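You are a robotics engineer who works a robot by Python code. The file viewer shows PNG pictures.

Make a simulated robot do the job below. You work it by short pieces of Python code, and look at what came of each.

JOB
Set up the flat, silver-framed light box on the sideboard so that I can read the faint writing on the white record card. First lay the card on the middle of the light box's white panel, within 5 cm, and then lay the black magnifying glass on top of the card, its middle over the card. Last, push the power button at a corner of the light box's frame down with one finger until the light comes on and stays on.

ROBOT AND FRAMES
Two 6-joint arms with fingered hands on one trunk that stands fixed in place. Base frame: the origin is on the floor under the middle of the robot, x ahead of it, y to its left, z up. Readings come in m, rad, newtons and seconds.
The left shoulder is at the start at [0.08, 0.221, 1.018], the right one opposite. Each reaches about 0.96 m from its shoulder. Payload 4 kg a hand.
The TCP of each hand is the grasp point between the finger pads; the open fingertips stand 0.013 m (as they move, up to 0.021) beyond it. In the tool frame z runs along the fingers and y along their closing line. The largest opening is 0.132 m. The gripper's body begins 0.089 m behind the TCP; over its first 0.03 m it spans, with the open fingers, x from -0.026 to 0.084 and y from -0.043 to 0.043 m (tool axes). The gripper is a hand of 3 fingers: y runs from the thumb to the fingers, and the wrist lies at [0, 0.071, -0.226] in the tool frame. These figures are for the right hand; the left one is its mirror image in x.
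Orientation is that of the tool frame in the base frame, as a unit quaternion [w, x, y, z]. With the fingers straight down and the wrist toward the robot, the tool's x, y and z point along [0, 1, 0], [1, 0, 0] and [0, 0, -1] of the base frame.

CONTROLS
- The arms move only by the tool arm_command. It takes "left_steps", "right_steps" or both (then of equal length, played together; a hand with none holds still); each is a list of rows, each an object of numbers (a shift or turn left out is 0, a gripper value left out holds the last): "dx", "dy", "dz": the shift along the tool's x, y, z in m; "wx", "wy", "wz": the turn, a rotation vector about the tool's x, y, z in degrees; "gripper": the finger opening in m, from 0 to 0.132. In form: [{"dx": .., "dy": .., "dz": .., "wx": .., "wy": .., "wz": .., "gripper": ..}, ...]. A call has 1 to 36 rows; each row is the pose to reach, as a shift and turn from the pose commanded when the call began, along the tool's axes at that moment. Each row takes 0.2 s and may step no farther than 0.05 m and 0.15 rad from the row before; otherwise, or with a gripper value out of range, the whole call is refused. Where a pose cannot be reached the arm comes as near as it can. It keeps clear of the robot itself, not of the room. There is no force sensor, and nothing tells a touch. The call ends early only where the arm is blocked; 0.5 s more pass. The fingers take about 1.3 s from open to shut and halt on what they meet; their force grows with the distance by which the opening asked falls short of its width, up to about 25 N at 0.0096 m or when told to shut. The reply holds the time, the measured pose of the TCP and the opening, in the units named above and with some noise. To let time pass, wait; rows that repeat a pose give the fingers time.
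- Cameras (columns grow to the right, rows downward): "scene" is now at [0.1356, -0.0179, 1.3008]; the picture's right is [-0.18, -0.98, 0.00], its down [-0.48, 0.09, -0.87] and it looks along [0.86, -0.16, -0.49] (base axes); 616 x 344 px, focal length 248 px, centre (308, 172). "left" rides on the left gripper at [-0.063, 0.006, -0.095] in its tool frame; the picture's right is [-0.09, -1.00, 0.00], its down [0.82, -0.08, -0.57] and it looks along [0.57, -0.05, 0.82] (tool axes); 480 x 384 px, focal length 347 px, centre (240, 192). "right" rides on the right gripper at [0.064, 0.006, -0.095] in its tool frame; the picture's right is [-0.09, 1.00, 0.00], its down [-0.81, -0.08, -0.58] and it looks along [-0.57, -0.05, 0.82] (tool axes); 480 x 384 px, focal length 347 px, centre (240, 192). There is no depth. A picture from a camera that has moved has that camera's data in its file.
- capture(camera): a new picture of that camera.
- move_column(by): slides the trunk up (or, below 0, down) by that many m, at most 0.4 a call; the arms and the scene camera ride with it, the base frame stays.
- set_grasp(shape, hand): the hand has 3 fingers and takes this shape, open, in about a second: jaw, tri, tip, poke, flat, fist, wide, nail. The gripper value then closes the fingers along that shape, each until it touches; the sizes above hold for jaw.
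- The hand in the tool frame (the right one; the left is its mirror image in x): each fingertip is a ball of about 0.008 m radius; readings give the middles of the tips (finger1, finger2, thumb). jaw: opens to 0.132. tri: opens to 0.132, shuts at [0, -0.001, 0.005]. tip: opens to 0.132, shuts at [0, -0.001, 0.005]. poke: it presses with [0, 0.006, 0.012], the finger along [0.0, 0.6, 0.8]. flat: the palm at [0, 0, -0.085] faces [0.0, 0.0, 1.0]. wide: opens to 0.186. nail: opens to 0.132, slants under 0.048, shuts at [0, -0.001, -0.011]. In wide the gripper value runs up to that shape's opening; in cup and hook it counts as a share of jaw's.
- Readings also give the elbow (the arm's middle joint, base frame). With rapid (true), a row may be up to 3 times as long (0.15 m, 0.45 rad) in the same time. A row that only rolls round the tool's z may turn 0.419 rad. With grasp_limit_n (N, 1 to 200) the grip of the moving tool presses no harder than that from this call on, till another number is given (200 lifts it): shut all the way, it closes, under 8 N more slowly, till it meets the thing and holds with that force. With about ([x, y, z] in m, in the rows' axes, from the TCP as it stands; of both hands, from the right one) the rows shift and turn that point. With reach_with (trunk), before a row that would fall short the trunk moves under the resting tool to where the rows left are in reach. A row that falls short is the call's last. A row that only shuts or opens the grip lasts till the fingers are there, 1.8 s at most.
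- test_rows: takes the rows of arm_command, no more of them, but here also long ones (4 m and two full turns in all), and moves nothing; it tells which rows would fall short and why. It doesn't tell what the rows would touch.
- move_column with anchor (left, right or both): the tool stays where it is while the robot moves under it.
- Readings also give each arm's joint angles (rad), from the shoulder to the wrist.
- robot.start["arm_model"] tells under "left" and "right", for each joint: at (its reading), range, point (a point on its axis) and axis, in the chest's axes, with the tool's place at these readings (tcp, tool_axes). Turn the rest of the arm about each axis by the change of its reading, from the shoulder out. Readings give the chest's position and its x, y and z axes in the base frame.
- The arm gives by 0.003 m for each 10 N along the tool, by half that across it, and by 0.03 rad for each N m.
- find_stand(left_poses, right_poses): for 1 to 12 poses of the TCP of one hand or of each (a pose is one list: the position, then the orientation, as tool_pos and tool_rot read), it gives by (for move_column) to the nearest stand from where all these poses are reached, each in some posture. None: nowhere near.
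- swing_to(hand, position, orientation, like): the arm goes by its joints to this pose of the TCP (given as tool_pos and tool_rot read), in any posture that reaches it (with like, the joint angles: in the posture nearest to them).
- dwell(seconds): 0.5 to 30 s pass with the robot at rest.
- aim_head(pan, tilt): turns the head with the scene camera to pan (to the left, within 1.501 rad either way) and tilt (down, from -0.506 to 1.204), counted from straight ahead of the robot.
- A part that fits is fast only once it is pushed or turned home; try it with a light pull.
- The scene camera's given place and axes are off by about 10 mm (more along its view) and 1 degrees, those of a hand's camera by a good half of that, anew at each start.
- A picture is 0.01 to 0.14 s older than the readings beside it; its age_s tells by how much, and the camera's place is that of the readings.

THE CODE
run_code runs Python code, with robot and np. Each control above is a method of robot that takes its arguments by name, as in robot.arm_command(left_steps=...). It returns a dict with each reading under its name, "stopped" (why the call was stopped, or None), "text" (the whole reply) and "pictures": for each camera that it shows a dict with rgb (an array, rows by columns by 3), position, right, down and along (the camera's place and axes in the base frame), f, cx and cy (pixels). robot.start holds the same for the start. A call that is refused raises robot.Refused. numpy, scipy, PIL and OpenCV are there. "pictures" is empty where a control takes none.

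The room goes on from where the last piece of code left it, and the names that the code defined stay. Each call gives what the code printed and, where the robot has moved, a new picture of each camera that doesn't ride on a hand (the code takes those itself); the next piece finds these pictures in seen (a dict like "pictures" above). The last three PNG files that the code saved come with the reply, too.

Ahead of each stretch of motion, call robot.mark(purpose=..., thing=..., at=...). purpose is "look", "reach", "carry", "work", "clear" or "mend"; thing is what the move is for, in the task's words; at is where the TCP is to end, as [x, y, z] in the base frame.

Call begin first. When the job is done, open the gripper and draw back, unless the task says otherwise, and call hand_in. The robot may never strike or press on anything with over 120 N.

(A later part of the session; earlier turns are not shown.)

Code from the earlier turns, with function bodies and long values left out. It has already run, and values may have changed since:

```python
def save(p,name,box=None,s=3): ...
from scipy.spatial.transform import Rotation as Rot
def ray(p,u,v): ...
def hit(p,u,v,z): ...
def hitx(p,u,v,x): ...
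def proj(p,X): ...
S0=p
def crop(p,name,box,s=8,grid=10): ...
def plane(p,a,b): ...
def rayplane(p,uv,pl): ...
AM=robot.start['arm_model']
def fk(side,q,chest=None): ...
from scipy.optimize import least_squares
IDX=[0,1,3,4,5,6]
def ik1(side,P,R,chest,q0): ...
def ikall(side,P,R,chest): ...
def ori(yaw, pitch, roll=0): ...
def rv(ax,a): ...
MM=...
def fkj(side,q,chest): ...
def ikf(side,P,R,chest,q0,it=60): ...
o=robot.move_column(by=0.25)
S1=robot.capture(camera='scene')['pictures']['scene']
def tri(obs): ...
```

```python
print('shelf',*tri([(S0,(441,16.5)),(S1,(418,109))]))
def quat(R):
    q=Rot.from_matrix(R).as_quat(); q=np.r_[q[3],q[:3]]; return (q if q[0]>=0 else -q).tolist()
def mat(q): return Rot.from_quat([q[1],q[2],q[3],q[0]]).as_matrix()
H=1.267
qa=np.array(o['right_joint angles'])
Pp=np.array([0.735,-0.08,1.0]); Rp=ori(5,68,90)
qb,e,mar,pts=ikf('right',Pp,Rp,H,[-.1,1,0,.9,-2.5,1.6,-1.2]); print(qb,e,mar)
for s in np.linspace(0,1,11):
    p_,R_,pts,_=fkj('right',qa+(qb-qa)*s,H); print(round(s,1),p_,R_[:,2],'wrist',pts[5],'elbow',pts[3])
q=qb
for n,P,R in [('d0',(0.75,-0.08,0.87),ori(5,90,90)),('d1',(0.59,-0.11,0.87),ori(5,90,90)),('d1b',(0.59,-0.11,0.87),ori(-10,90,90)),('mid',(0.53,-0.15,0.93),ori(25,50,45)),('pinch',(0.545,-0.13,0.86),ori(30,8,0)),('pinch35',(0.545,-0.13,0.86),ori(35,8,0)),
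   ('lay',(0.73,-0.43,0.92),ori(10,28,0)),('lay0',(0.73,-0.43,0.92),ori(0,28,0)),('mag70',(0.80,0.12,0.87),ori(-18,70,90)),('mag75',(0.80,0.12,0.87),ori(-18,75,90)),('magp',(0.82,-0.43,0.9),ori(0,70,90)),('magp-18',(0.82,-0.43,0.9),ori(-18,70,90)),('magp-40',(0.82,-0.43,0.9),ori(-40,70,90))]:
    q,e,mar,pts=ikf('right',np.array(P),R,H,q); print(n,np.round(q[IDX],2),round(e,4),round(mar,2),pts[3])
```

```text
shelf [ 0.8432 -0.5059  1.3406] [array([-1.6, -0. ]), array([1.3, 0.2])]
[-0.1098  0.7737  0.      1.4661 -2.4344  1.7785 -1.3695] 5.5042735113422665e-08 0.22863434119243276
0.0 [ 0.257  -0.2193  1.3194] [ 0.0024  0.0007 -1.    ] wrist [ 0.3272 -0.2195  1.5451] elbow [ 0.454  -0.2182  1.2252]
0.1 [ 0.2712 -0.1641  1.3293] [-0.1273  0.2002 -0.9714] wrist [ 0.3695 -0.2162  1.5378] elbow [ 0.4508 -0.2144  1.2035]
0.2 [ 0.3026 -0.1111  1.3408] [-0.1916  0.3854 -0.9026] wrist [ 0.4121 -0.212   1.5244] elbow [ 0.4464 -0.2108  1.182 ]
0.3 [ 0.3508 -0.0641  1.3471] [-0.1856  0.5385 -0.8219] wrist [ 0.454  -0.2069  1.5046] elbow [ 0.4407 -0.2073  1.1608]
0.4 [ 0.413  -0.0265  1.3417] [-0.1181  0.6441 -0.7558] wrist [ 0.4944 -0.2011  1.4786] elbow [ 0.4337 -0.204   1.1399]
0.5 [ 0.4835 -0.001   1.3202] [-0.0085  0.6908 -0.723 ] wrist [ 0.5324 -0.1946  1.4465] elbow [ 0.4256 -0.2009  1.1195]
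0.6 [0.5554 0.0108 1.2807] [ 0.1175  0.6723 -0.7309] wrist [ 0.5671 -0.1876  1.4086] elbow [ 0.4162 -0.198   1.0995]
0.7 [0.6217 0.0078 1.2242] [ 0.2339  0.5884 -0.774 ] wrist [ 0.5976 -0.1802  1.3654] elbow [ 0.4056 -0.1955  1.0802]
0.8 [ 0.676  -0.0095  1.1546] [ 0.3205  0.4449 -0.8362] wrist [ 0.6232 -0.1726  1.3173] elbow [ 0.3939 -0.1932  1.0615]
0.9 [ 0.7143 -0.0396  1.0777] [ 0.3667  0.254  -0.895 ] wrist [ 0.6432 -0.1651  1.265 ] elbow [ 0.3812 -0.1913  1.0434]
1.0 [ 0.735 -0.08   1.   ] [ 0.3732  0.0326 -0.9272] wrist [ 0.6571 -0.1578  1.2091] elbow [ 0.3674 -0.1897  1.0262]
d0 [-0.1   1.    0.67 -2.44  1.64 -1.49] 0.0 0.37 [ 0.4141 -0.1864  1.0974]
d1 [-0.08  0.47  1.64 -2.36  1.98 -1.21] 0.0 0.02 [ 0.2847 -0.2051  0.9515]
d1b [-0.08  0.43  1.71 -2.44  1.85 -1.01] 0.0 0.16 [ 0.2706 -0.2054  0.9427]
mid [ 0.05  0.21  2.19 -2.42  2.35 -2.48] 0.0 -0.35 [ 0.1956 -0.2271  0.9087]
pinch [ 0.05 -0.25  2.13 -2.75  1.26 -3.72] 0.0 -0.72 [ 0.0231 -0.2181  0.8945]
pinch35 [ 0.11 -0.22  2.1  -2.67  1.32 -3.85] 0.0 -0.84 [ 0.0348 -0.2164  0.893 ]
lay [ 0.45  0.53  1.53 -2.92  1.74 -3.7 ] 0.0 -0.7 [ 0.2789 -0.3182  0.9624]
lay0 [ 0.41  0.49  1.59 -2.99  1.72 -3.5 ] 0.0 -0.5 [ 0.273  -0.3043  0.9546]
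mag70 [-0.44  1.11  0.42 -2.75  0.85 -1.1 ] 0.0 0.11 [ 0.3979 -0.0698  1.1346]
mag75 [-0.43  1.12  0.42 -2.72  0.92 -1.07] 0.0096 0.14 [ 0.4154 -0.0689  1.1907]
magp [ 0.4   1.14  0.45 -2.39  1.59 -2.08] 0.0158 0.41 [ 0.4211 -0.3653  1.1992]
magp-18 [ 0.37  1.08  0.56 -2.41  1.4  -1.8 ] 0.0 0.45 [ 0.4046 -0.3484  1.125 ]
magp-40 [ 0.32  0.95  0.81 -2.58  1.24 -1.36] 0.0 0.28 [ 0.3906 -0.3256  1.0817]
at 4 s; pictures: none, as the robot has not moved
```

```python
robot.mark(purpose='reach',thing='white record card',at=Pp.tolist())
o=robot.swing_to(hand='right',position=Pp.tolist(),orientation=quat(Rp),like=qb.tolist())
print(o['text'])
R1=robot.capture(camera='right')['pictures']['right']
print({k:v for k,v in R1.items() if k!='rgb'})
crop(R1,'r1.png',(0,0,480,384),3,20)
```

```text
clock: 8.1
left_tool_pos: [0.4465, 0.5982, 0.6649]
left_tool_rot: [-0.004, 0.685, 0.685, 0.247]
left_width: 0.1318
left_shape: jaw
left_fingertips: [[-0.0119, 0.0739, 0.0047], [0.012, 0.0736, 0.0049], [-0.0006, -0.0745, 0.0038]]
left_joint angles: [0.693, 0.218, 0.0, 1.401, -0.476, -1.688, -0.607]
left_elbow: [0.1696, 0.2965, 0.9091]
right_tool_pos: [0.7357, -0.0801, 1.0001]
right_tool_rot: [-0.01, 0.981, 0.042, 0.19]
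right_width: 0.1319
right_shape: jaw
right_fingertips: [[0.0116, 0.0745, 0.005], [-0.0118, 0.0746, 0.0045], [-0.0001, -0.0754, 0.0042]]
right_joint angles: [-0.106, 0.768, 0.0, 1.487, -2.428, 1.785, -1.361]
right_elbow: [0.3649, -0.1899, 1.0242]
trunk travel left (down, up): [-0.521, 0.319]
chest position: [0.004, 0.0022, 1.2675]
chest axes: [[1.0, 0.0, -0.0029], [0.0, 1.0, -0.0009], [0.0029, 0.0009, 1.0]]
head pan, tilt: [-0.182, 0.508]
{'position': array([ 0.7594, -0.0846,  1.1113]), 'right': array([ 0.0007, -0.9993, -0.0378]), 'down': array([-0.9731, -0.0094,  0.2302]), 'along': array([-0.2304,  0.0367, -0.9724]), 'f': 346.7, 'cx': 240.0, 'cy': 192.0, 'age_s': 0.021}
at 8 s; pictures: scene, r1.png
```

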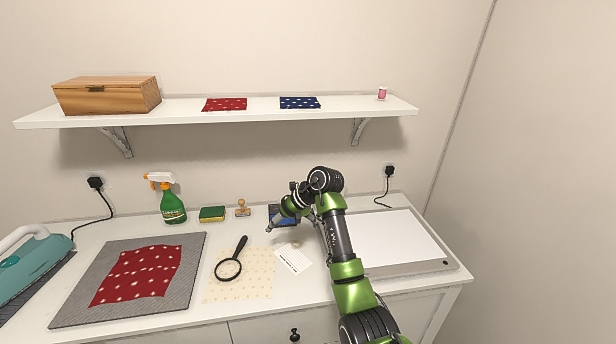

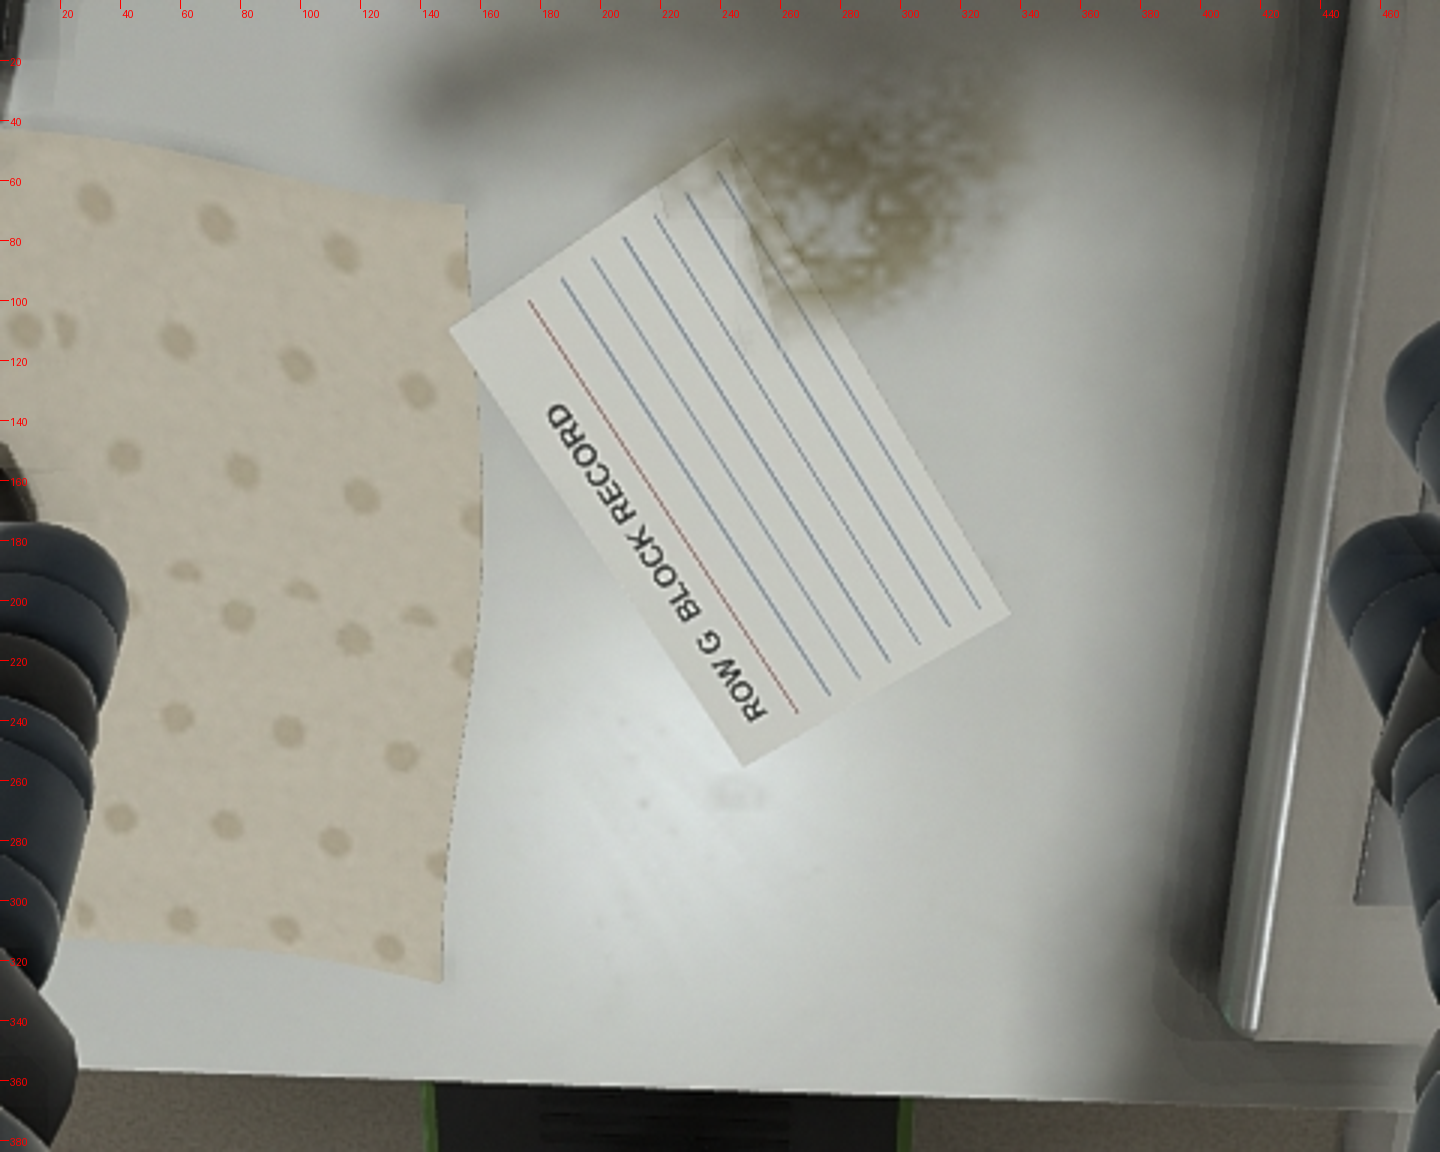

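```python
S2=seen['scene']
cR=[(149.5,109.5),(243,46),(337,204.5),(248,255.5)]
cS1=[(273,252.5),(288,242.5),(312.7,263.2),(296.4,275.6)]
cS0=[(269,195),(287,186.5),(315.7,204.5),(295.8,216)]
for a,b,c in zip(cR,cS1,cS0): print(*tri([(R1,a),(S1,b),(S0,c)]))
for z in (0.85,0.86,0.87):
    C=np.array([hit(R1,*a,z) for a in cR]); print(z,C.mean(0),[round(np.linalg.norm(C[i]-C[(i+1)%4]),4) for i in range(4)],np.degrees(np.arctan2(*(C[0]+C[1]-C[2]-C[3])[1::-1])))
    print('  edge',[hit(R1,*a,z) for a in [(30,356),(300,365.5),(440,369.5)]])
    print('  cloth',[hit(R1,*a,z) for a in [(155,68),(161,180),(147,327)]],'box',[hit(R1,*a,z+0.02) for a in [(418,345),(451.5,301)]])
crop(S2,'a.png',(310,195,480,300),7)
crop(R1,'b.png',(130,30,350,270),5)
```

```text
[ 0.7614 -0.0139  0.8818] [array([-4.9, -2.8]), array([1.2, 1.2]), array([-0.4, -0.9])]
[ 0.7998 -0.0724  0.8813] [array([-8.6, -3.1]), array([1.7, 1. ]), array([-0.2, -0.9])]
[ 0.6966 -0.1413  0.8776] [array([-2.3, -1.1]), array([1.2, 0.9]), array([-0.8, -1.1])]
[ 0.6577 -0.0799  0.877 ] [array([-2.4, -1.5]), array([0.9, 1.3]), array([-0.4, -1.4])]
0.85 [ 0.724  -0.0789  0.85  ] [np.float64(0.0818), np.float64(0.1362), np.float64(0.0812), np.float64(0.1365)] 32.54300245354201
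  edge [array([0.5446, 0.1136, 0.85  ]), array([ 0.5424, -0.1272,  0.85  ]), array([ 0.5423, -0.247 ,  0.85  ])]
  cloth [array([ 0.7888, -0.0134,  0.85  ]), array([ 0.7065, -0.0134,  0.85  ]), array([0.5769, 0.0056, 0.85  ])] box [array([ 0.5806, -0.2148,  0.87  ]), array([ 0.6193, -0.2351,  0.87  ])]
0.86 [ 0.7253 -0.0791  0.86  ] [np.float64(0.0786), np.float64(0.131), np.float64(0.0781), np.float64(0.1313)] 32.54300245354204
  edge [array([0.5528, 0.106 , 0.86  ]), array([ 0.5507, -0.1256,  0.86  ]), array([ 0.5506, -0.2408,  0.86  ])]
  cloth [array([ 0.7876, -0.0161,  0.86  ]), array([ 0.7085, -0.0161,  0.86  ]), array([0.5839, 0.0021, 0.86  ])] box [array([ 0.5881, -0.2094,  0.88  ]), array([ 0.6251, -0.2289,  0.88  ])]
0.87 [ 0.7267 -0.0793  0.87  ] [np.float64(0.0755), np.float64(0.1258), np.float64(0.075), np.float64(0.1261)] 32.543002453542016
  edge [array([0.561 , 0.0984, 0.87  ]), array([ 0.559, -0.124,  0.87 ]), array([ 0.5589, -0.2345,  0.87  ])]
  cloth [array([ 0.7865, -0.0188,  0.87  ]), array([ 0.7105, -0.0189,  0.87  ]), array([ 0.5909, -0.0013,  0.87  ])] box [array([ 0.5955, -0.204 ,  0.89  ]), array([ 0.6309, -0.2227,  0.89  ])]
at 8 s; pictures: a.png, b.png
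```

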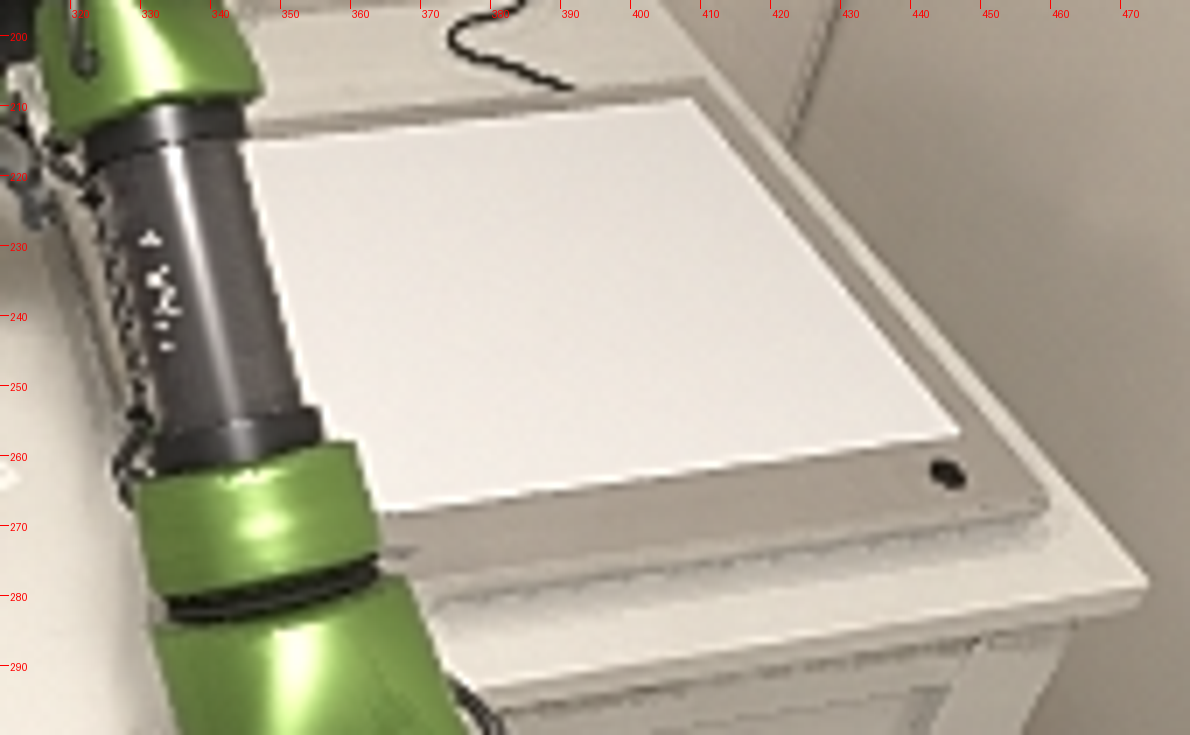

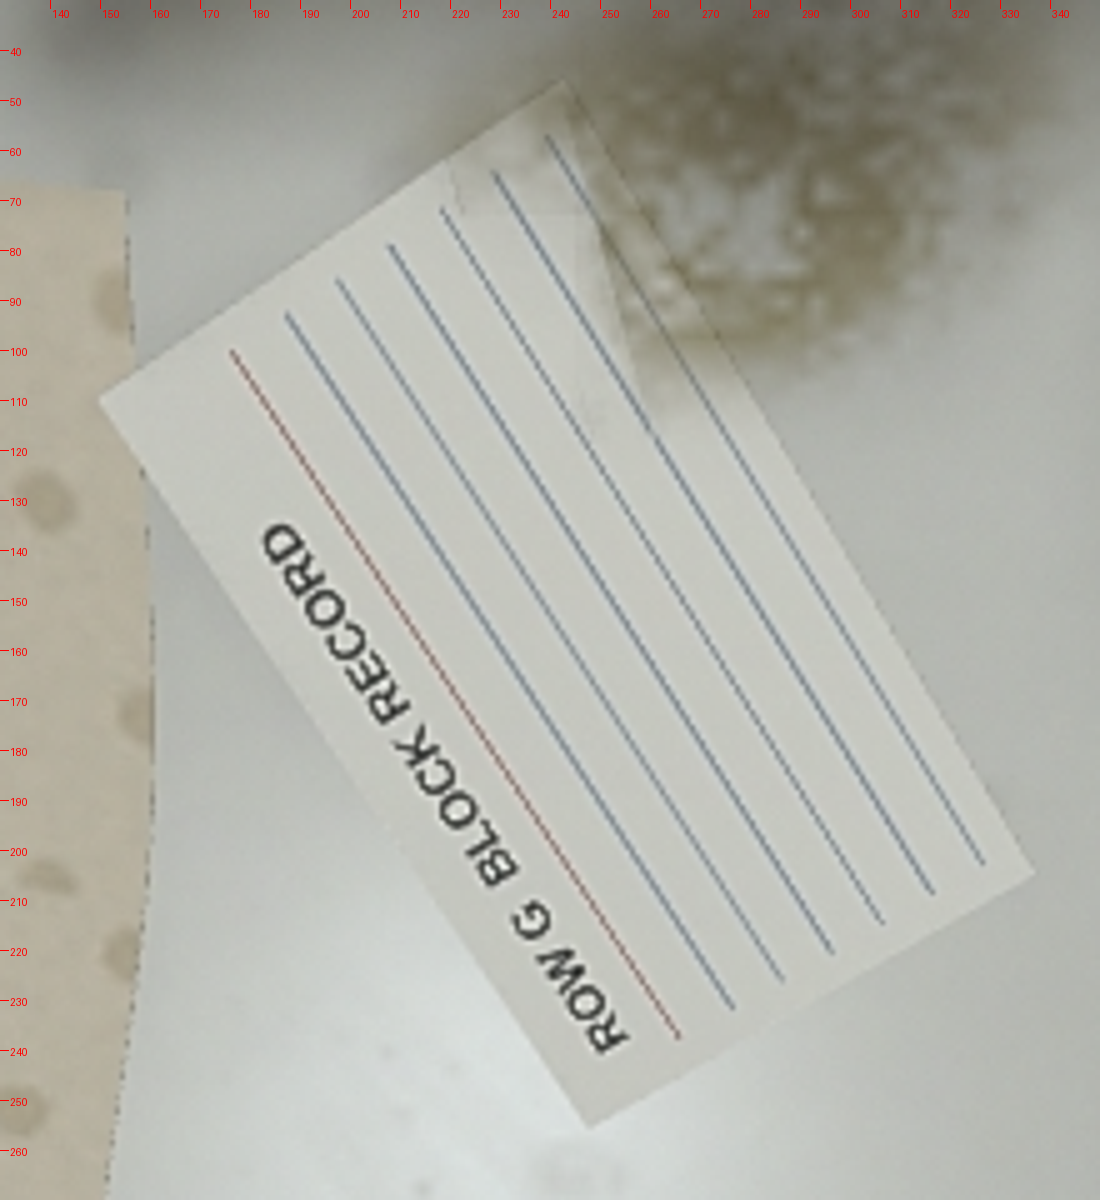

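```python
from scipy.spatial.transform import Slerp
CMD={'P':Pp.copy(),'R':Rp.copy()}
def mkrows(poses):
    rows=[]
    for P,R,g in poses:
        d=CMD['R'].T@(np.array(P)-CMD['P']); w=np.degrees(Rot.from_matrix(CMD['R'].T@R).as_rotvec())
        r_=dict(dx=d[0],dy=d[1],dz=d[2],wx=w[0],wy=w[1],wz=w[2])
        r_={k:round(float(v),5) for k,v in r_.items()}
        if g is not None: r_['gripper']=float(g)
        rows.append(r_)
    return rows
def ease(s): return 0.35*s+0.65*(3*s*s-2*s**3)
def line(P1,R1_,n,g=None,P0=None,R0_=None,ez=True):
    P0=CMD['P'] if P0 is None else np.array(P0); R0_=CMD['R'] if R0_ is None else R0_
    sl=Slerp([0,1],Rot.from_matrix([R0_,R1_])); out=[]
    for i in range(1,n+1):
        s=min(1,ease(i/n) if ez else i/n)
        out.append((P0+(np.array(P1)-P0)*s,sl(s).as_matrix(),g))
    return out
def check(poses,verbose=False):
    q=np.array(o['right_joint angles']); Pq,Rq=CMD['P'],CMD['R']; mm=9; ms=0; mr=0; me=0
    for P,R,g in poses:
        q0=q; q,e,mar,pts=ikf('right',np.array(P),R,o['chest position'][2],q); mm=min(mm,mar); me=max(me,e)
        ms=max(ms,np.linalg.norm(P-Pq)); mr=max(mr,Rot.from_matrix(Rq.T@R).magnitude()); Pq,Rq=P,R
        if verbose: print(np.round(P,3),np.round(q[IDX],2),'dq',round(np.abs(q-q0).max(),2),'wr',np.round(pts[5],2),'el',np.round(pts[3],2))
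    print('n',len(poses),'margin',round(mm,2),'err',round(me,4),'step',round(ms,3),round(mr,3))
def play(poses,**kw):
    global o
    o=robot.arm_command(right_steps=mkrows(poses),**kw)
    CMD['P']=np.array(poses[-1][0],float); CMD['R']=poses[-1][1]
    print('stopped',o['stopped'],'t',o['clock'],'pos',o['right_tool_pos'],'err',np.array(o['right_tool_pos'])-CMD['P'],'rot err',np.degrees(Rot.from_matrix(mat(o['right_tool_rot'])@CMD['R'].T).as_rotvec()).round(2),'w',o['right_width'])
    print('tips',o['right_fingertips'],'q',o['right_joint angles'])
    return o
def cap(c='right'): return robot.capture(camera=c)['pictures'][c]
ax=np.array([np.cos(np.radians(32.5)),np.sin(np.radians(32.5)),0])
Pd=np.array([0.7267,-0.0793,0.907])+0.008*ax
ps=line(Pd,ori(5,90,90),7,g=0.03); check(ps)
robot.mark(purpose='reach',thing='white record card',at=[Pd[0],Pd[1],0.888])
play(ps)
R2=cap(); crop(R2,'r.png',(0,0,480,384),3,20)
print({k:v for k,v in R2.items() if k!='rgb'})
```

```text
n 7 margin 0.22 err 0.0 step 0.018 0.072
stopped None t 10.0 pos [0.7352, -0.0741, 0.9077] err [0.0018 0.0009 0.0007] rot err [-0.01  0.23 -0.07] w 0.0332
tips [[0.0122, 0.0214, 0.0039], [-0.0118, 0.0231, 0.0047], [0.001, -0.0214, 0.0028]] q [-0.113, 0.935, 0.0, 0.923, -2.428, 1.773, -1.363]
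{'position': array([ 0.8002, -0.0743,  1.0027]), 'right': array([-0.0049, -1.    ,  0.0017]), 'down': array([-0.8171,  0.005 ,  0.5765]), 'along': array([-0.5765,  0.0015, -0.8171]), 'f': 346.7, 'cx': 240.0, 'cy': 192.0, 'age_s': 0.03}
at 10 s; pictures: scene, r.png
```

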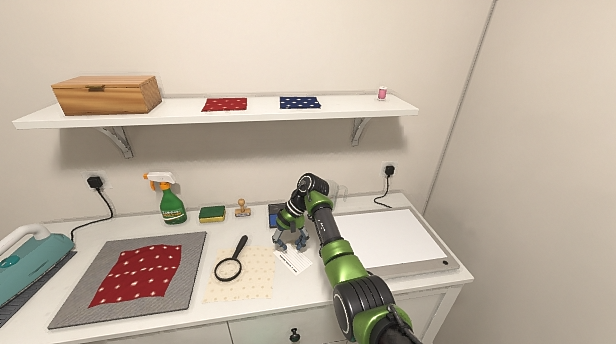

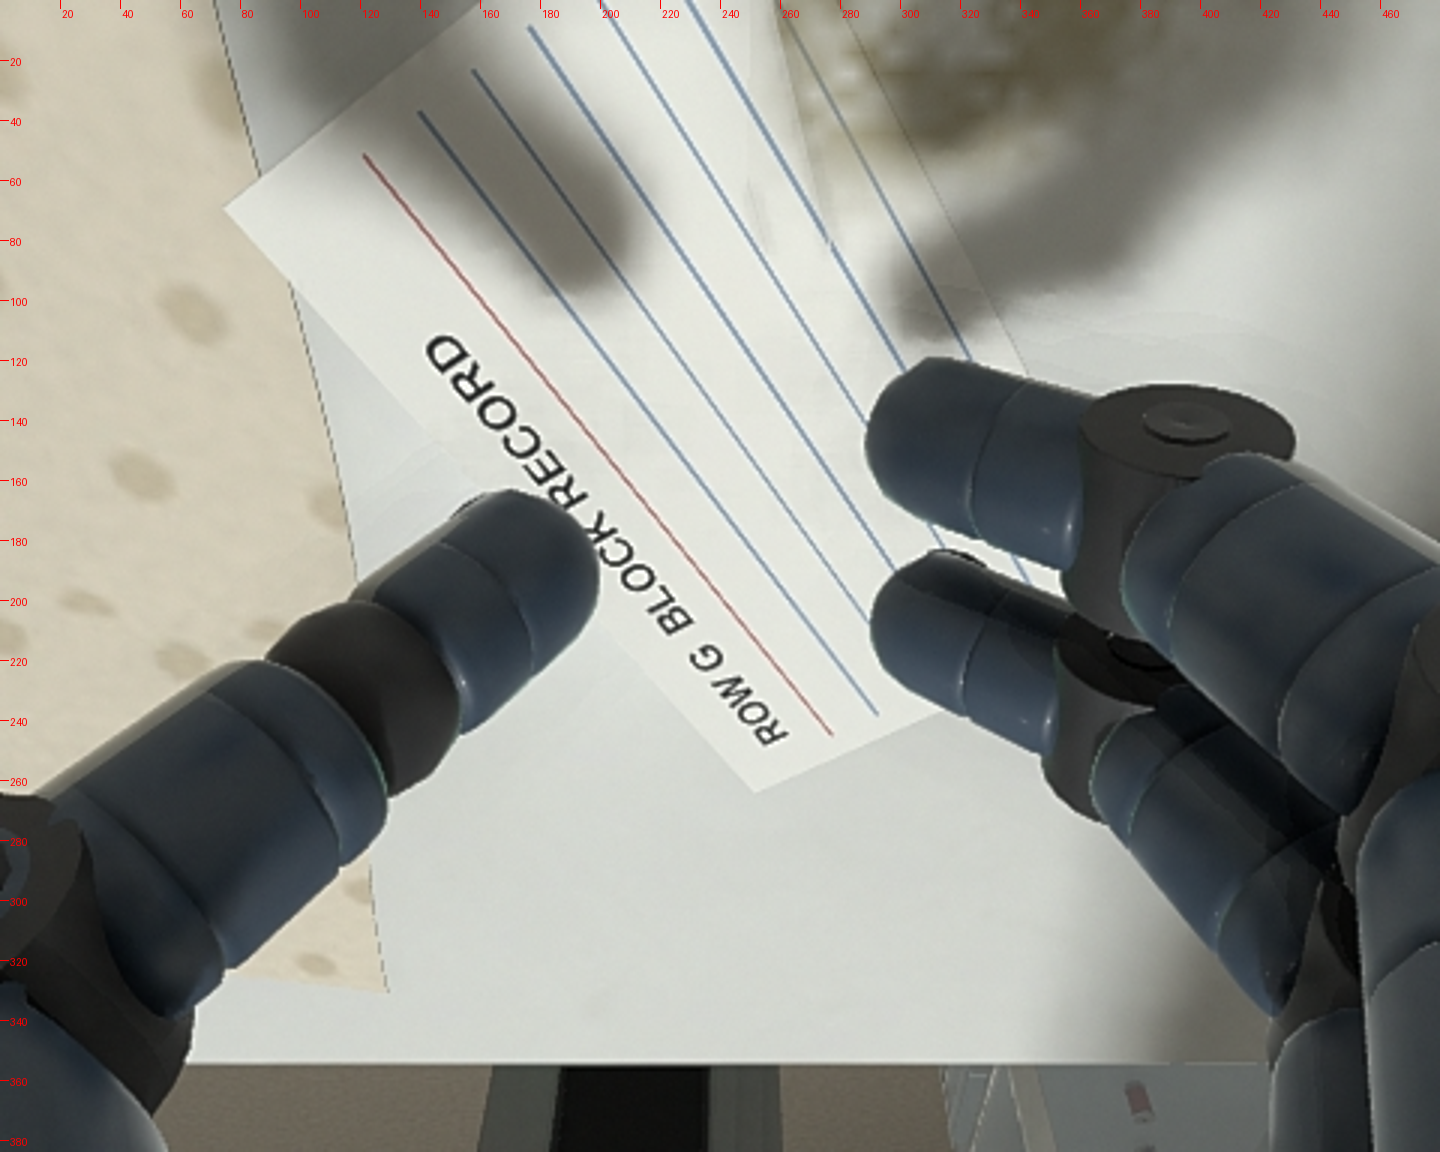

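```python
for n,a,b in [('c1',(149.5,109.5),(74.5,69)),('c4',(248,255.5),(252,264)),('red0',(176,100),(121,51.5)),('red1',(266,237.5),(277.5,245)),('blue0',(187,92.5),(139.5,37)),('blue1',(276.7,231.7),(292.5,238.3)),('cloth',(147.3,327),(129.3,330.5))]:
    print(n,*tri([(R1,a),(R2,b)]))
Pt=np.array(o['right_tool_pos']); Rt=mat(o['right_tool_rot'])
for t_ in o['right_fingertips']: print(Pt+Rt@t_,proj(R2,Pt+Rt@t_))
for z in (0.865,0.87,0.875): print([hit(R2,*a,z) for a in [(70,354),(420,354.3)]])
```

```text
c1 [ 0.7603 -0.0098  0.8616] [array([-1.8, -1. ]), array([3.7, 1.6])]
c4 [ 0.6502 -0.0811  0.8625] [array([-0.5,  0. ]), array([ 0.6, -0.1])]
red0 [ 0.7666 -0.0287  0.8594] [array([-1.5, -0.6]), array([2.9, 1. ])]
red1 [ 0.665  -0.0948  0.8623] [array([-0.2,  0. ]), array([ 0.3, -0. ])]
blue0 [ 0.7717 -0.0365  0.8581] [array([-1.5, -0.5]), array([2.8, 0.8])]
blue1 [ 0.6697 -0.1029  0.862 ] [array([-0.2,  0. ]), array([ 0.3, -0. ])]
cloth [0.5863 0.0015 0.8633] [array([-1. , -0.1]), array([ 1.2, -0. ])]
[ 0.7492 -0.0944  0.9037] [303.3877 143.3895]
[ 0.7254 -0.0981  0.903 ] [306.9016 201.8565]
[ 0.7343 -0.0527  0.9049] [176.9291 184.7527]
[array([0.5602, 0.0497, 0.865 ]), array([ 0.5579, -0.2042,  0.865 ])]
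[array([0.569 , 0.0452, 0.87  ]), array([ 0.5667, -0.1995,  0.87  ])]
[array([0.5777, 0.0407, 0.875 ]), array([ 0.5755, -0.1948,  0.875 ])]
at 10 s; pictures: none, as the robot has not moved
```

```python
def adj(p_,x):
    B=np.array([p_['right'],p_['down'],p_['along']]).T
    B=Rot.from_matrix(B).as_matrix()
    B2=B@Rot.from_rotvec(x[3:]).as_matrix()
    q=dict(p_); q['position']=np.array(p_['position'])+B@x[:3]; q['right'],q['down'],q['along']=B2.T
    return q
PICS={'S0':(S0,'s'),'S1':(S1,'s'),'R1':(R1,'h'),'R2':(R2,'h')}
OBS={'c1':{'R1':(149.5,109.5),'R2':(74.5,69),'S0':(269,195),'S1':(273,252.5)},
'c2':{'R1':(243,46),'S0':(287,186.5),'S1':(288,242.5)},
'c3':{'R1':(337,204.5),'S0':(315.7,204.5),'S1':(312.7,263.2)},
'c4':{'R1':(248,255.5),'R2':(252,264),'S0':(295.8,216),'S1':(296.4,275.6)},
'red0':{'R1':(176,100),'R2':(121,51.5)},'red1':{'R1':(266,237.5),'R2':(277.5,245)},
'blue0':{'R1':(187,92.5),'R2':(139.5,37)},'blue1':{'R1':(276.7,231.7),'R2':(292.5,238.3)},
'b2':{'R1':(197,85.7),'R2':(157.3,23.3)},'b3':{'R1':(207.7,78.7),'R2':(176,9)},
'cloth':{'R1':(147.3,327),'R2':(129.3,330.5),'S0':(266,236.7),'S1':(272,298.5)},
'clothNL':{'S0':(182.5,240),'S1':(202.3,302.8)}}
EDGE={'R1':[(30,356),(300,365.5),(440,369.5)],'R2':[(70,354),(420,354.3)],'S1':[(206,320),(350,296.7),(473,278)],'S0':[(245,249.5),(330,240)]}
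FIX=[('R2',Pt+Rt@np.array(t_),uv,4) for t_,uv in zip(o['right_fingertips'],[(309,146),(310,206),(178,188)])]
def BA():
    names=list(OBS)
    def res(x):
        cs={k:adj(v[0],x[:6] if v[1]=='s' else x[6:12]) for k,v in PICS.items()}
        z=x[12]; r_=[x[:3]/[.007,.007,.012],x[3:6]/np.radians(.7),x[6:9]/.004,x[9:12]/np.radians(.45)]
        for i,n in enumerate(names):
            X=np.r_[x[15+2*i:17+2*i],z]
            for k,uv in OBS[n].items(): r_.append((proj(cs[k],X)-uv)/(0.7 if k[0]=='S' else 1.0))
        for k,L in EDGE.items():
            for uv in L:
                X=hit(cs[k],*uv,z); r_.append([(X[0]-x[13]-x[14]*X[1])/(0.003 if k[0]=='S' else 0.0015)])
        for k,X,uv,s in FIX: r_.append((proj(cs[k],X)-uv)/s)
        return np.concatenate(r_)
    x0=np.r_[np.zeros(12),0.865,0.56,0,np.concatenate([hit(PICS[list(OBS[n])[0]][0],*list(OBS[n].values())[0],0.865)[:2] for n in names])]
    s=least_squares(res,x0); sd=np.sqrt(np.diag(np.linalg.inv(s.jac.T@s.jac)))
    print('scene',s.x[:3],np.degrees(s.x[3:6]),'hand',s.x[6:9],np.degrees(s.x[9:12]),'z',s.x[12],sd[12],'edge',s.x[13:15],sd[13],'chi2',2*s.cost,len(s.fun)-len(x0))
    return s.x,{n:s.x[15+2*i:17+2*i] for i,n in enumerate(names)}
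X,PT=BA(); print(PT)
C=np.array([PT[k] for k in ('c1','c2','c3','c4')]); print(C.mean(0),[round(np.linalg.norm(C[i]-C[(i+1)%4]),4) for i in range(4)])
```

```text
scene [-0.0066 -0.001  -0.0048] [-1.0431  0.3829 -1.018 ] hand [ 0.0005 -0.0017  0.0059] [-0.0177 -0.5667  0.045 ] z 0.859672011766501 0.0009389850432297386 edge [0.5567 0.0042] 0.0016877378296097805 chi2 32.63710618627163 53
{'c1': array([ 0.7603, -0.0096]), 'c2': array([ 0.8009, -0.0747]), 'c3': array([ 0.6929, -0.1434]), 'c4': array([ 0.6517, -0.0792]), 'red0': array([ 0.7666, -0.0288]), 'red1': array([ 0.6663, -0.0927]), 'blue0': array([ 0.7716, -0.0367]), 'blue1': array([ 0.6711, -0.1005]), 'b2': array([ 0.7761, -0.0439]), 'b3': array([ 0.7806, -0.0512]), 'cloth': array([0.5877, 0.0029]), 'clothNL': array([0.6082, 0.1994])}
[ 0.7265 -0.0767] [np.float64(0.0767), np.float64(0.1279), np.float64(0.0762), np.float64(0.129)]
at 10 s; pictures: none, as the robot has not moved
```

```python
def hc(p_): return adj(p_,X[6:12])
def sc(p_): return adj(p_,X[:6])
Pd=np.array([0.7315,-0.0745,0.8705])
ps=line(Pd,ori(5,90,90),5); check(ps)
robot.mark(purpose='reach',thing='white record card',at=Pd.tolist())
play(ps)
R3=cap(); crop(R3,'r.png',(0,0,480,384),2,20)
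```

```text
n 5 margin 0.25 err 0.0 step 0.01 0.0
stopped None t 11.6 pos [0.7323, -0.0731, 0.8746] err [0.0008 0.0014 0.0041] rot err [-0.11 -0.    0.04] w 0.0304
tips [[0.0123, 0.023, 0.0052], [-0.0122, 0.0219, 0.0055], [0.0003, -0.0224, 0.0044]] q [-0.113, 0.902, 0.0, 0.887, -2.436, 1.717, -1.41]
at 12 s; pictures: scene, r.png
```

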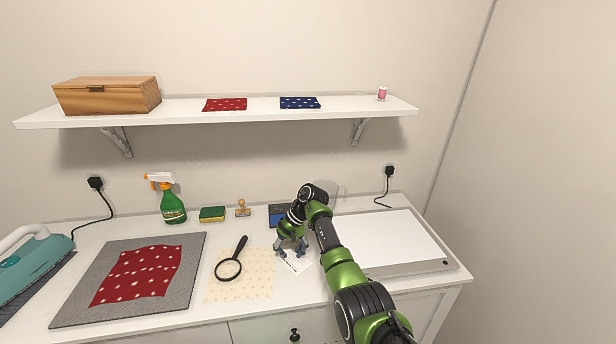

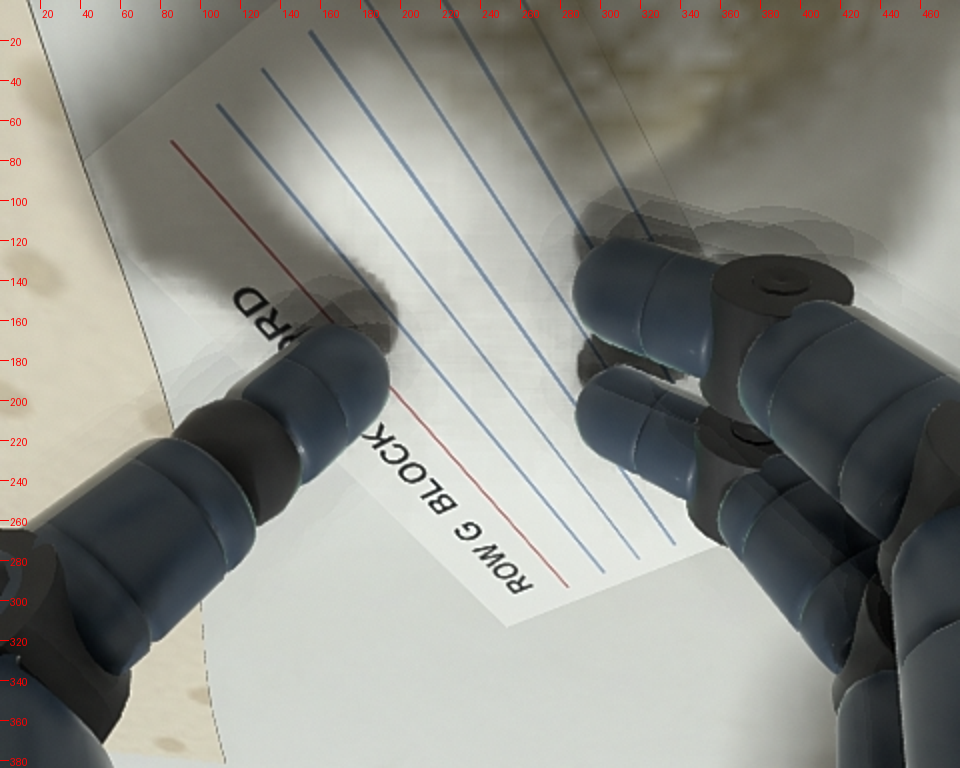

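```python
Pe=np.array([0.586,-0.100,0.8725])
n=13; ps=[]
P0=CMD['P'].copy()
for i in range(1,n+1):
    s=ease(i/n)
    P=P0+(Pe-P0)*np.array([s,1-(1-s)**2,min(1,i/2)])
    ps.append((P,ori(5-12.5*s,90,90),None))
check(ps)
robot.mark(purpose='work',thing='white record card (slide it to the edge)',at=Pe.tolist())
play(ps)
R4=cap(); crop(R4,'r.png',(0,0,480,384),3,20)
```

```text
n 13 margin 0.14 err 0.0 step 0.015 0.022
stopped None t 14.8 pos [0.5862, -0.1019, 0.8743] err [ 0.0002 -0.0019  0.0018] rot err [ 0.33 -0.25  0.05] w 0.0309
tips [[0.0123, 0.023, 0.0052], [-0.0122, 0.0219, 0.0055], [-0.0004, -0.0237, 0.0043]] q [-0.098, 0.429, 0.0, 1.731, -2.423, 1.874, -1.019]
at 15 s; pictures: scene, r.png
```

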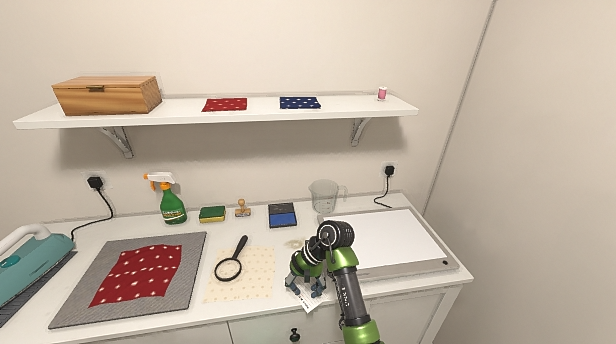

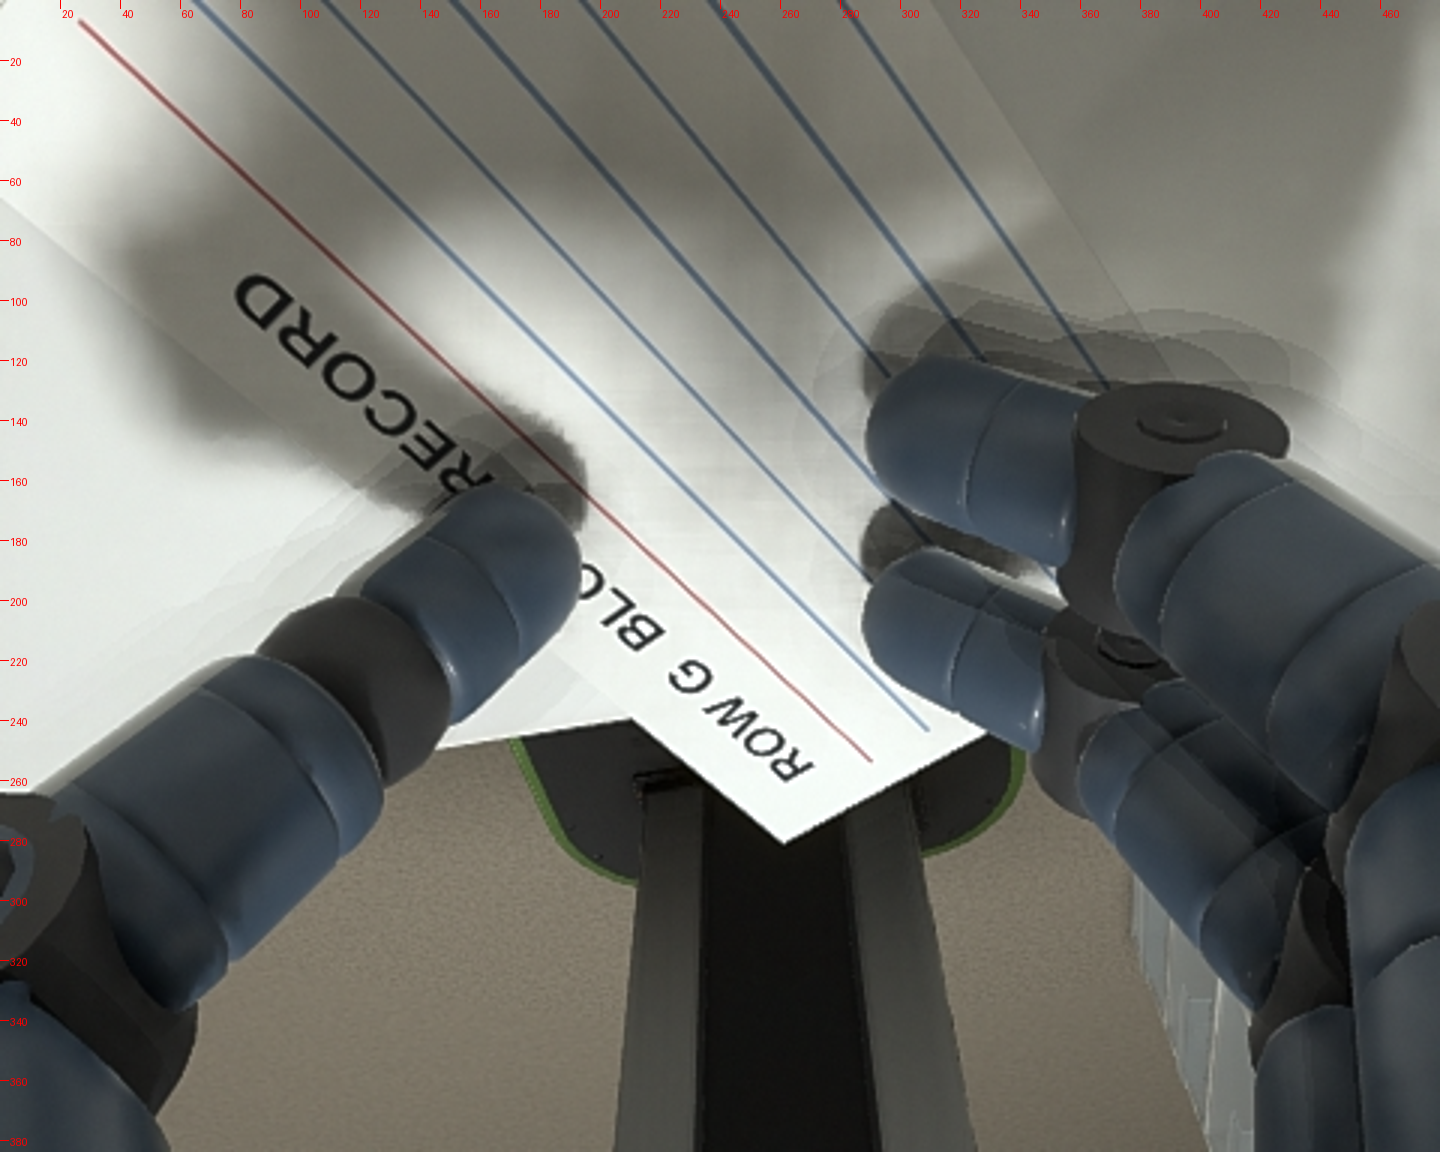

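```python
ZT=0.861
h=hc(R4)
c4=hit(h,261,281,ZT); e1=hit(h,328,244.3,ZT); r0=hit(h,26,6.7,ZT); r1=hit(h,290.5,253.7,ZT)
print('c4',c4,'short edge pt',e1,'red',r0,r1,np.linalg.norm(r0-r1),'edge',hit(h,146,249.3,ZT),hit(h,210,239.3,ZT))
a=(r0-r1)/np.linalg.norm(r0-r1); b=np.array([a[1],-a[0],0]); print('yaw',np.degrees(np.arctan2(a[1],a[0])))
cen=c4+a*0.0635+b*0.038; print('centre',cen,'c3',c4+b*0.076,'mid',c4+b*0.038)
crop(seen['scene'],'a.png',(270,260,350,330),10)
```

```text
c4 [ 0.5289 -0.0952  0.861 ] short edge pt [ 0.5447 -0.1259  0.861 ] red [ 0.6489 -0.0553  0.861 ] [ 0.5428 -0.1104  0.861 ] 0.11956164473799384 edge [ 0.5582 -0.0527  0.861 ] [ 0.5578 -0.08    0.861 ]
yaw 27.422891505642447
centre [ 0.6028 -0.0997  0.861 ] c3 [ 0.5639 -0.1626  0.861 ] mid [ 0.5464 -0.1289  0.861 ]
at 15 s; pictures: a.png
```

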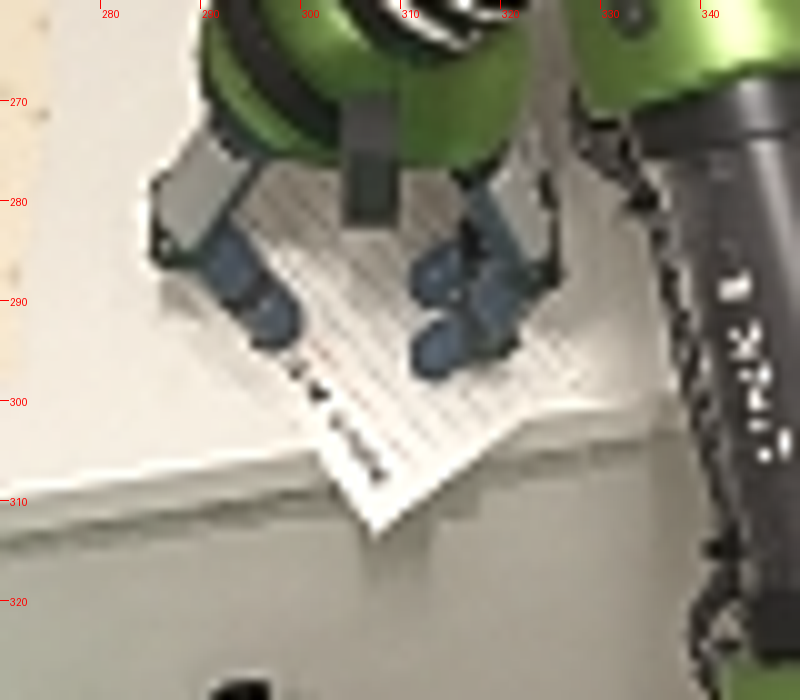

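```python
Rk=ori(-7.5,90,90)
ps=[(np.array(p_),Rk,None) for p_ in [(0.586,-0.100,0.880),(0.592,-0.098,0.886),(0.608,-0.092,0.887),(0.6215,-0.087,0.883),(0.623,-0.086,0.876),(0.623,-0.086,0.872)]]
ps+=line((0.593,-0.091,0.872),ori(-14,90,90),6,P0=ps[-1][0],R0_=Rk)
check(ps)
robot.mark(purpose='work',thing='white record card (slide it to the edge)',at=[0.593,-0.091,0.872])
play(ps)
R5=cap(); crop(R5,'r.png',(0,0,480,384),3,20)
crop(cap('scene'),'a.png',(270,260,350,330),10)
```

```text
n 12 margin 0.12 err 0.0 step 0.017 0.024
stopped None t 17.8 pos [0.5939, -0.0898, 0.874] err [0.0009 0.0012 0.002 ] rot err [ 0.09 -0.24 -0.01] w 0.0311
tips [[0.0116, 0.0217, 0.004], [-0.0122, 0.0219, 0.0055], [-0.0004, -0.0237, 0.0043]] q [-0.122, 0.431, 0.0, 1.728, -2.475, 1.803, -0.929]
at 18 s; pictures: scene, r.png, a.png
```

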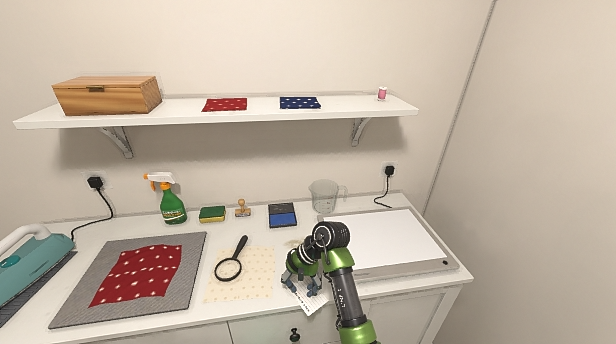

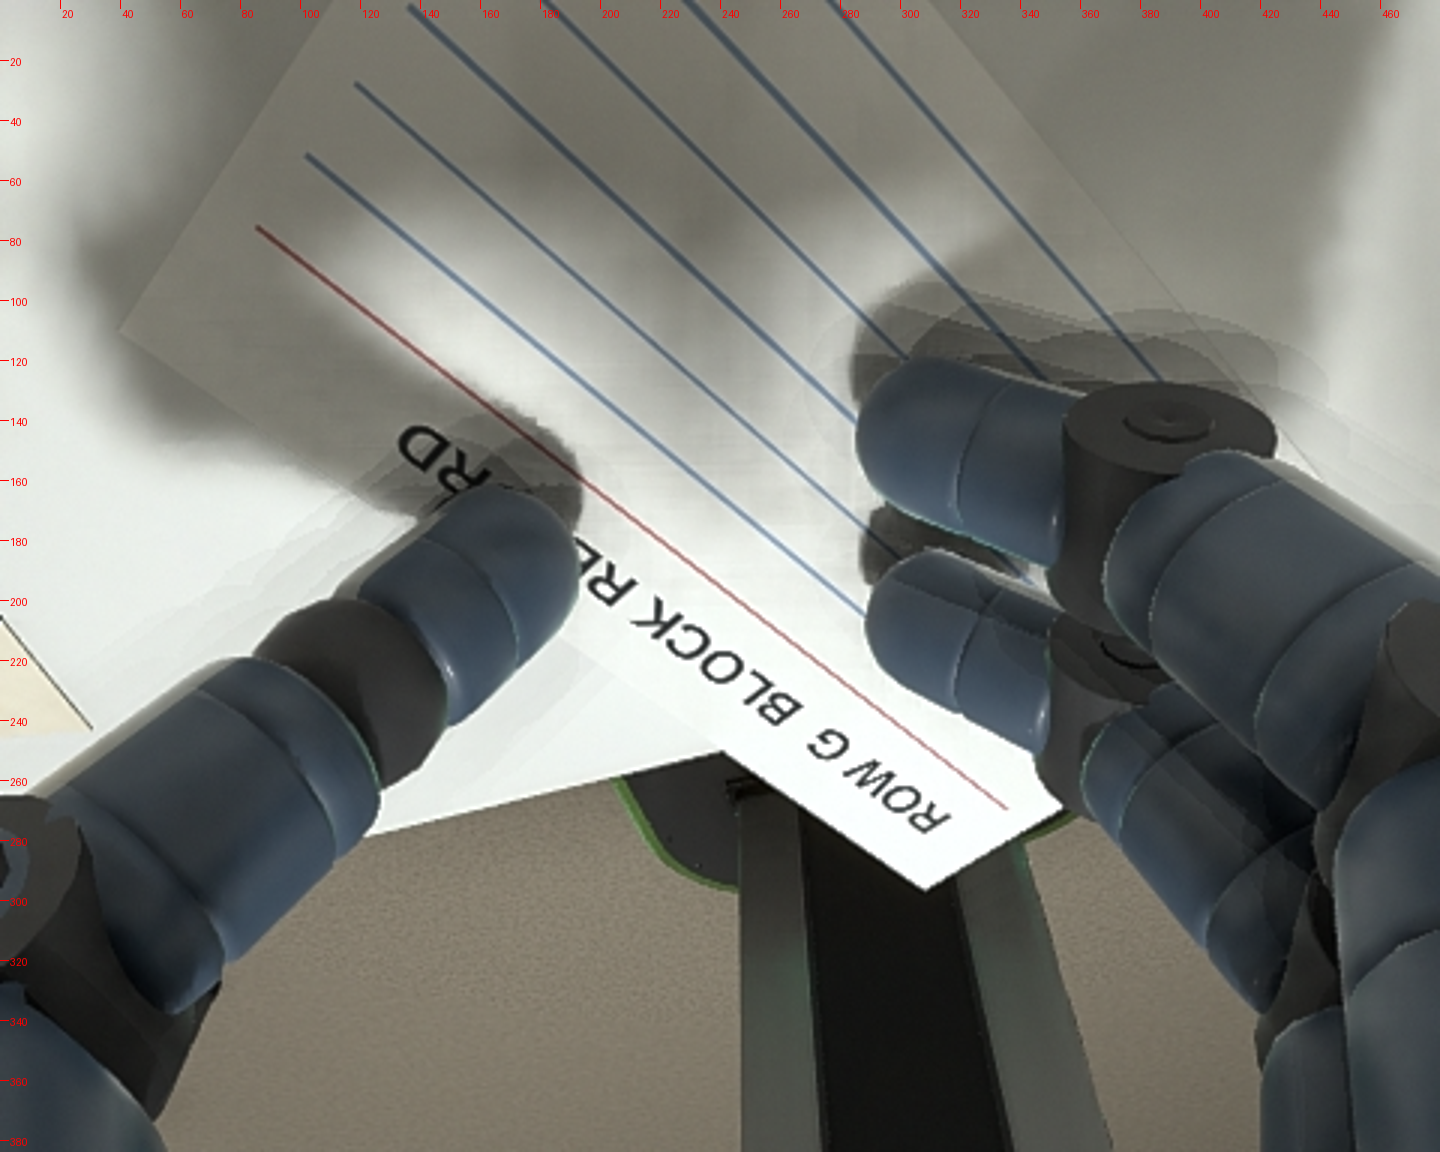

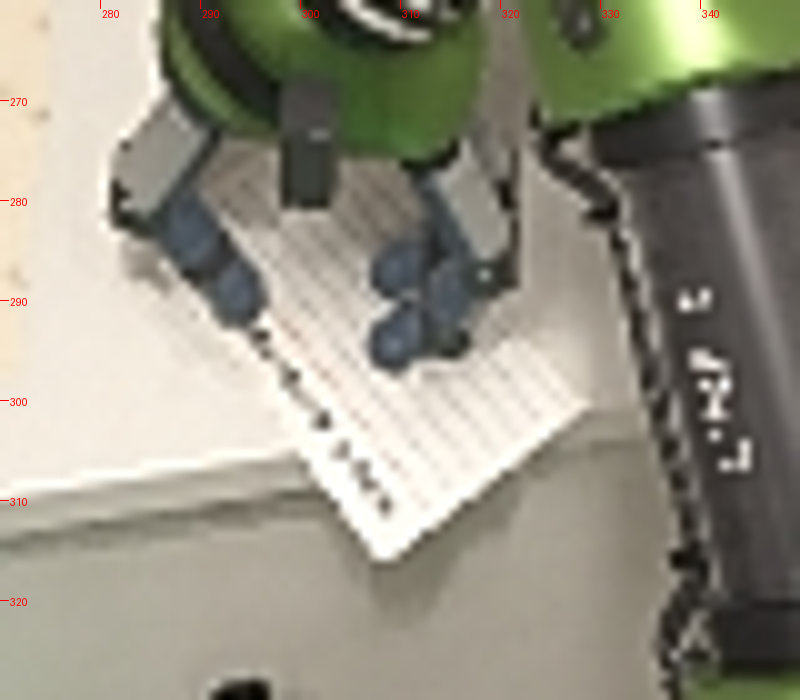

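```python
h=hc(R5)
c4=hit(h,308.7,296.7,ZT); c1=hit(h,39,110,ZT); r0=hit(h,85.3,75.3,ZT); r1=hit(h,336,269.5,ZT)
print('c4',c4,'c1',c1,'red',r0,r1,np.linalg.norm(r0-r1),'edge',hit(h,123,278.3,ZT),hit(h,240,250.5,ZT))
a=(r0-r1)/np.linalg.norm(r0-r1); b=np.array([a[1],-a[0],0]); print('yaw',np.degrees(np.arctan2(a[1],a[0])))
cen=(c4+c1)/2+b*0.038; print('centre',cen,'c3',c4+b*0.076,'mid',c4+b*0.038)
```

```text
c4 [ 0.5182 -0.095   0.861 ] c1 [ 0.6337 -0.0359  0.861 ] red [ 0.6381 -0.0558  0.861 ] [ 0.532  -0.1101  0.861 ] 0.11913139509767766 edge [ 0.5567 -0.0206  0.861 ] [ 0.5559 -0.0751  0.861 ]
yaw 27.133788585379513
centre [ 0.5933 -0.0993  0.861 ] c3 [ 0.5529 -0.1627  0.861 ] mid [ 0.5355 -0.1289  0.861 ]
at 18 s; pictures: none, as the robot has not moved
```

```python
ps=line((0.577,-0.091,0.8725),CMD['R'],5)
check(ps)
robot.mark(purpose='work',thing='white record card (slide it to the edge)',at=[0.577,-0.091,0.8725])
play(ps)
R6=cap(); crop(R6,'r.png',(0,0,480,384),3,20)
```

```text
n 5 margin 0.19 err 0.0 step 0.004 0.0
stopped None t 19.3 pos [0.5766, -0.09, 0.8752] err [-0.0004  0.001   0.0027] rot err [ 0.07 -0.36 -0.02] w 0.0299
tips [[0.0116, 0.0217, 0.004], [-0.0123, 0.0236, 0.0058], [-0.0004, -0.0237, 0.0043]] q [-0.126, 0.394, 0.0, 1.789, -2.473, 1.817, -0.913]
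at 19 s; pictures: scene, r.png
```

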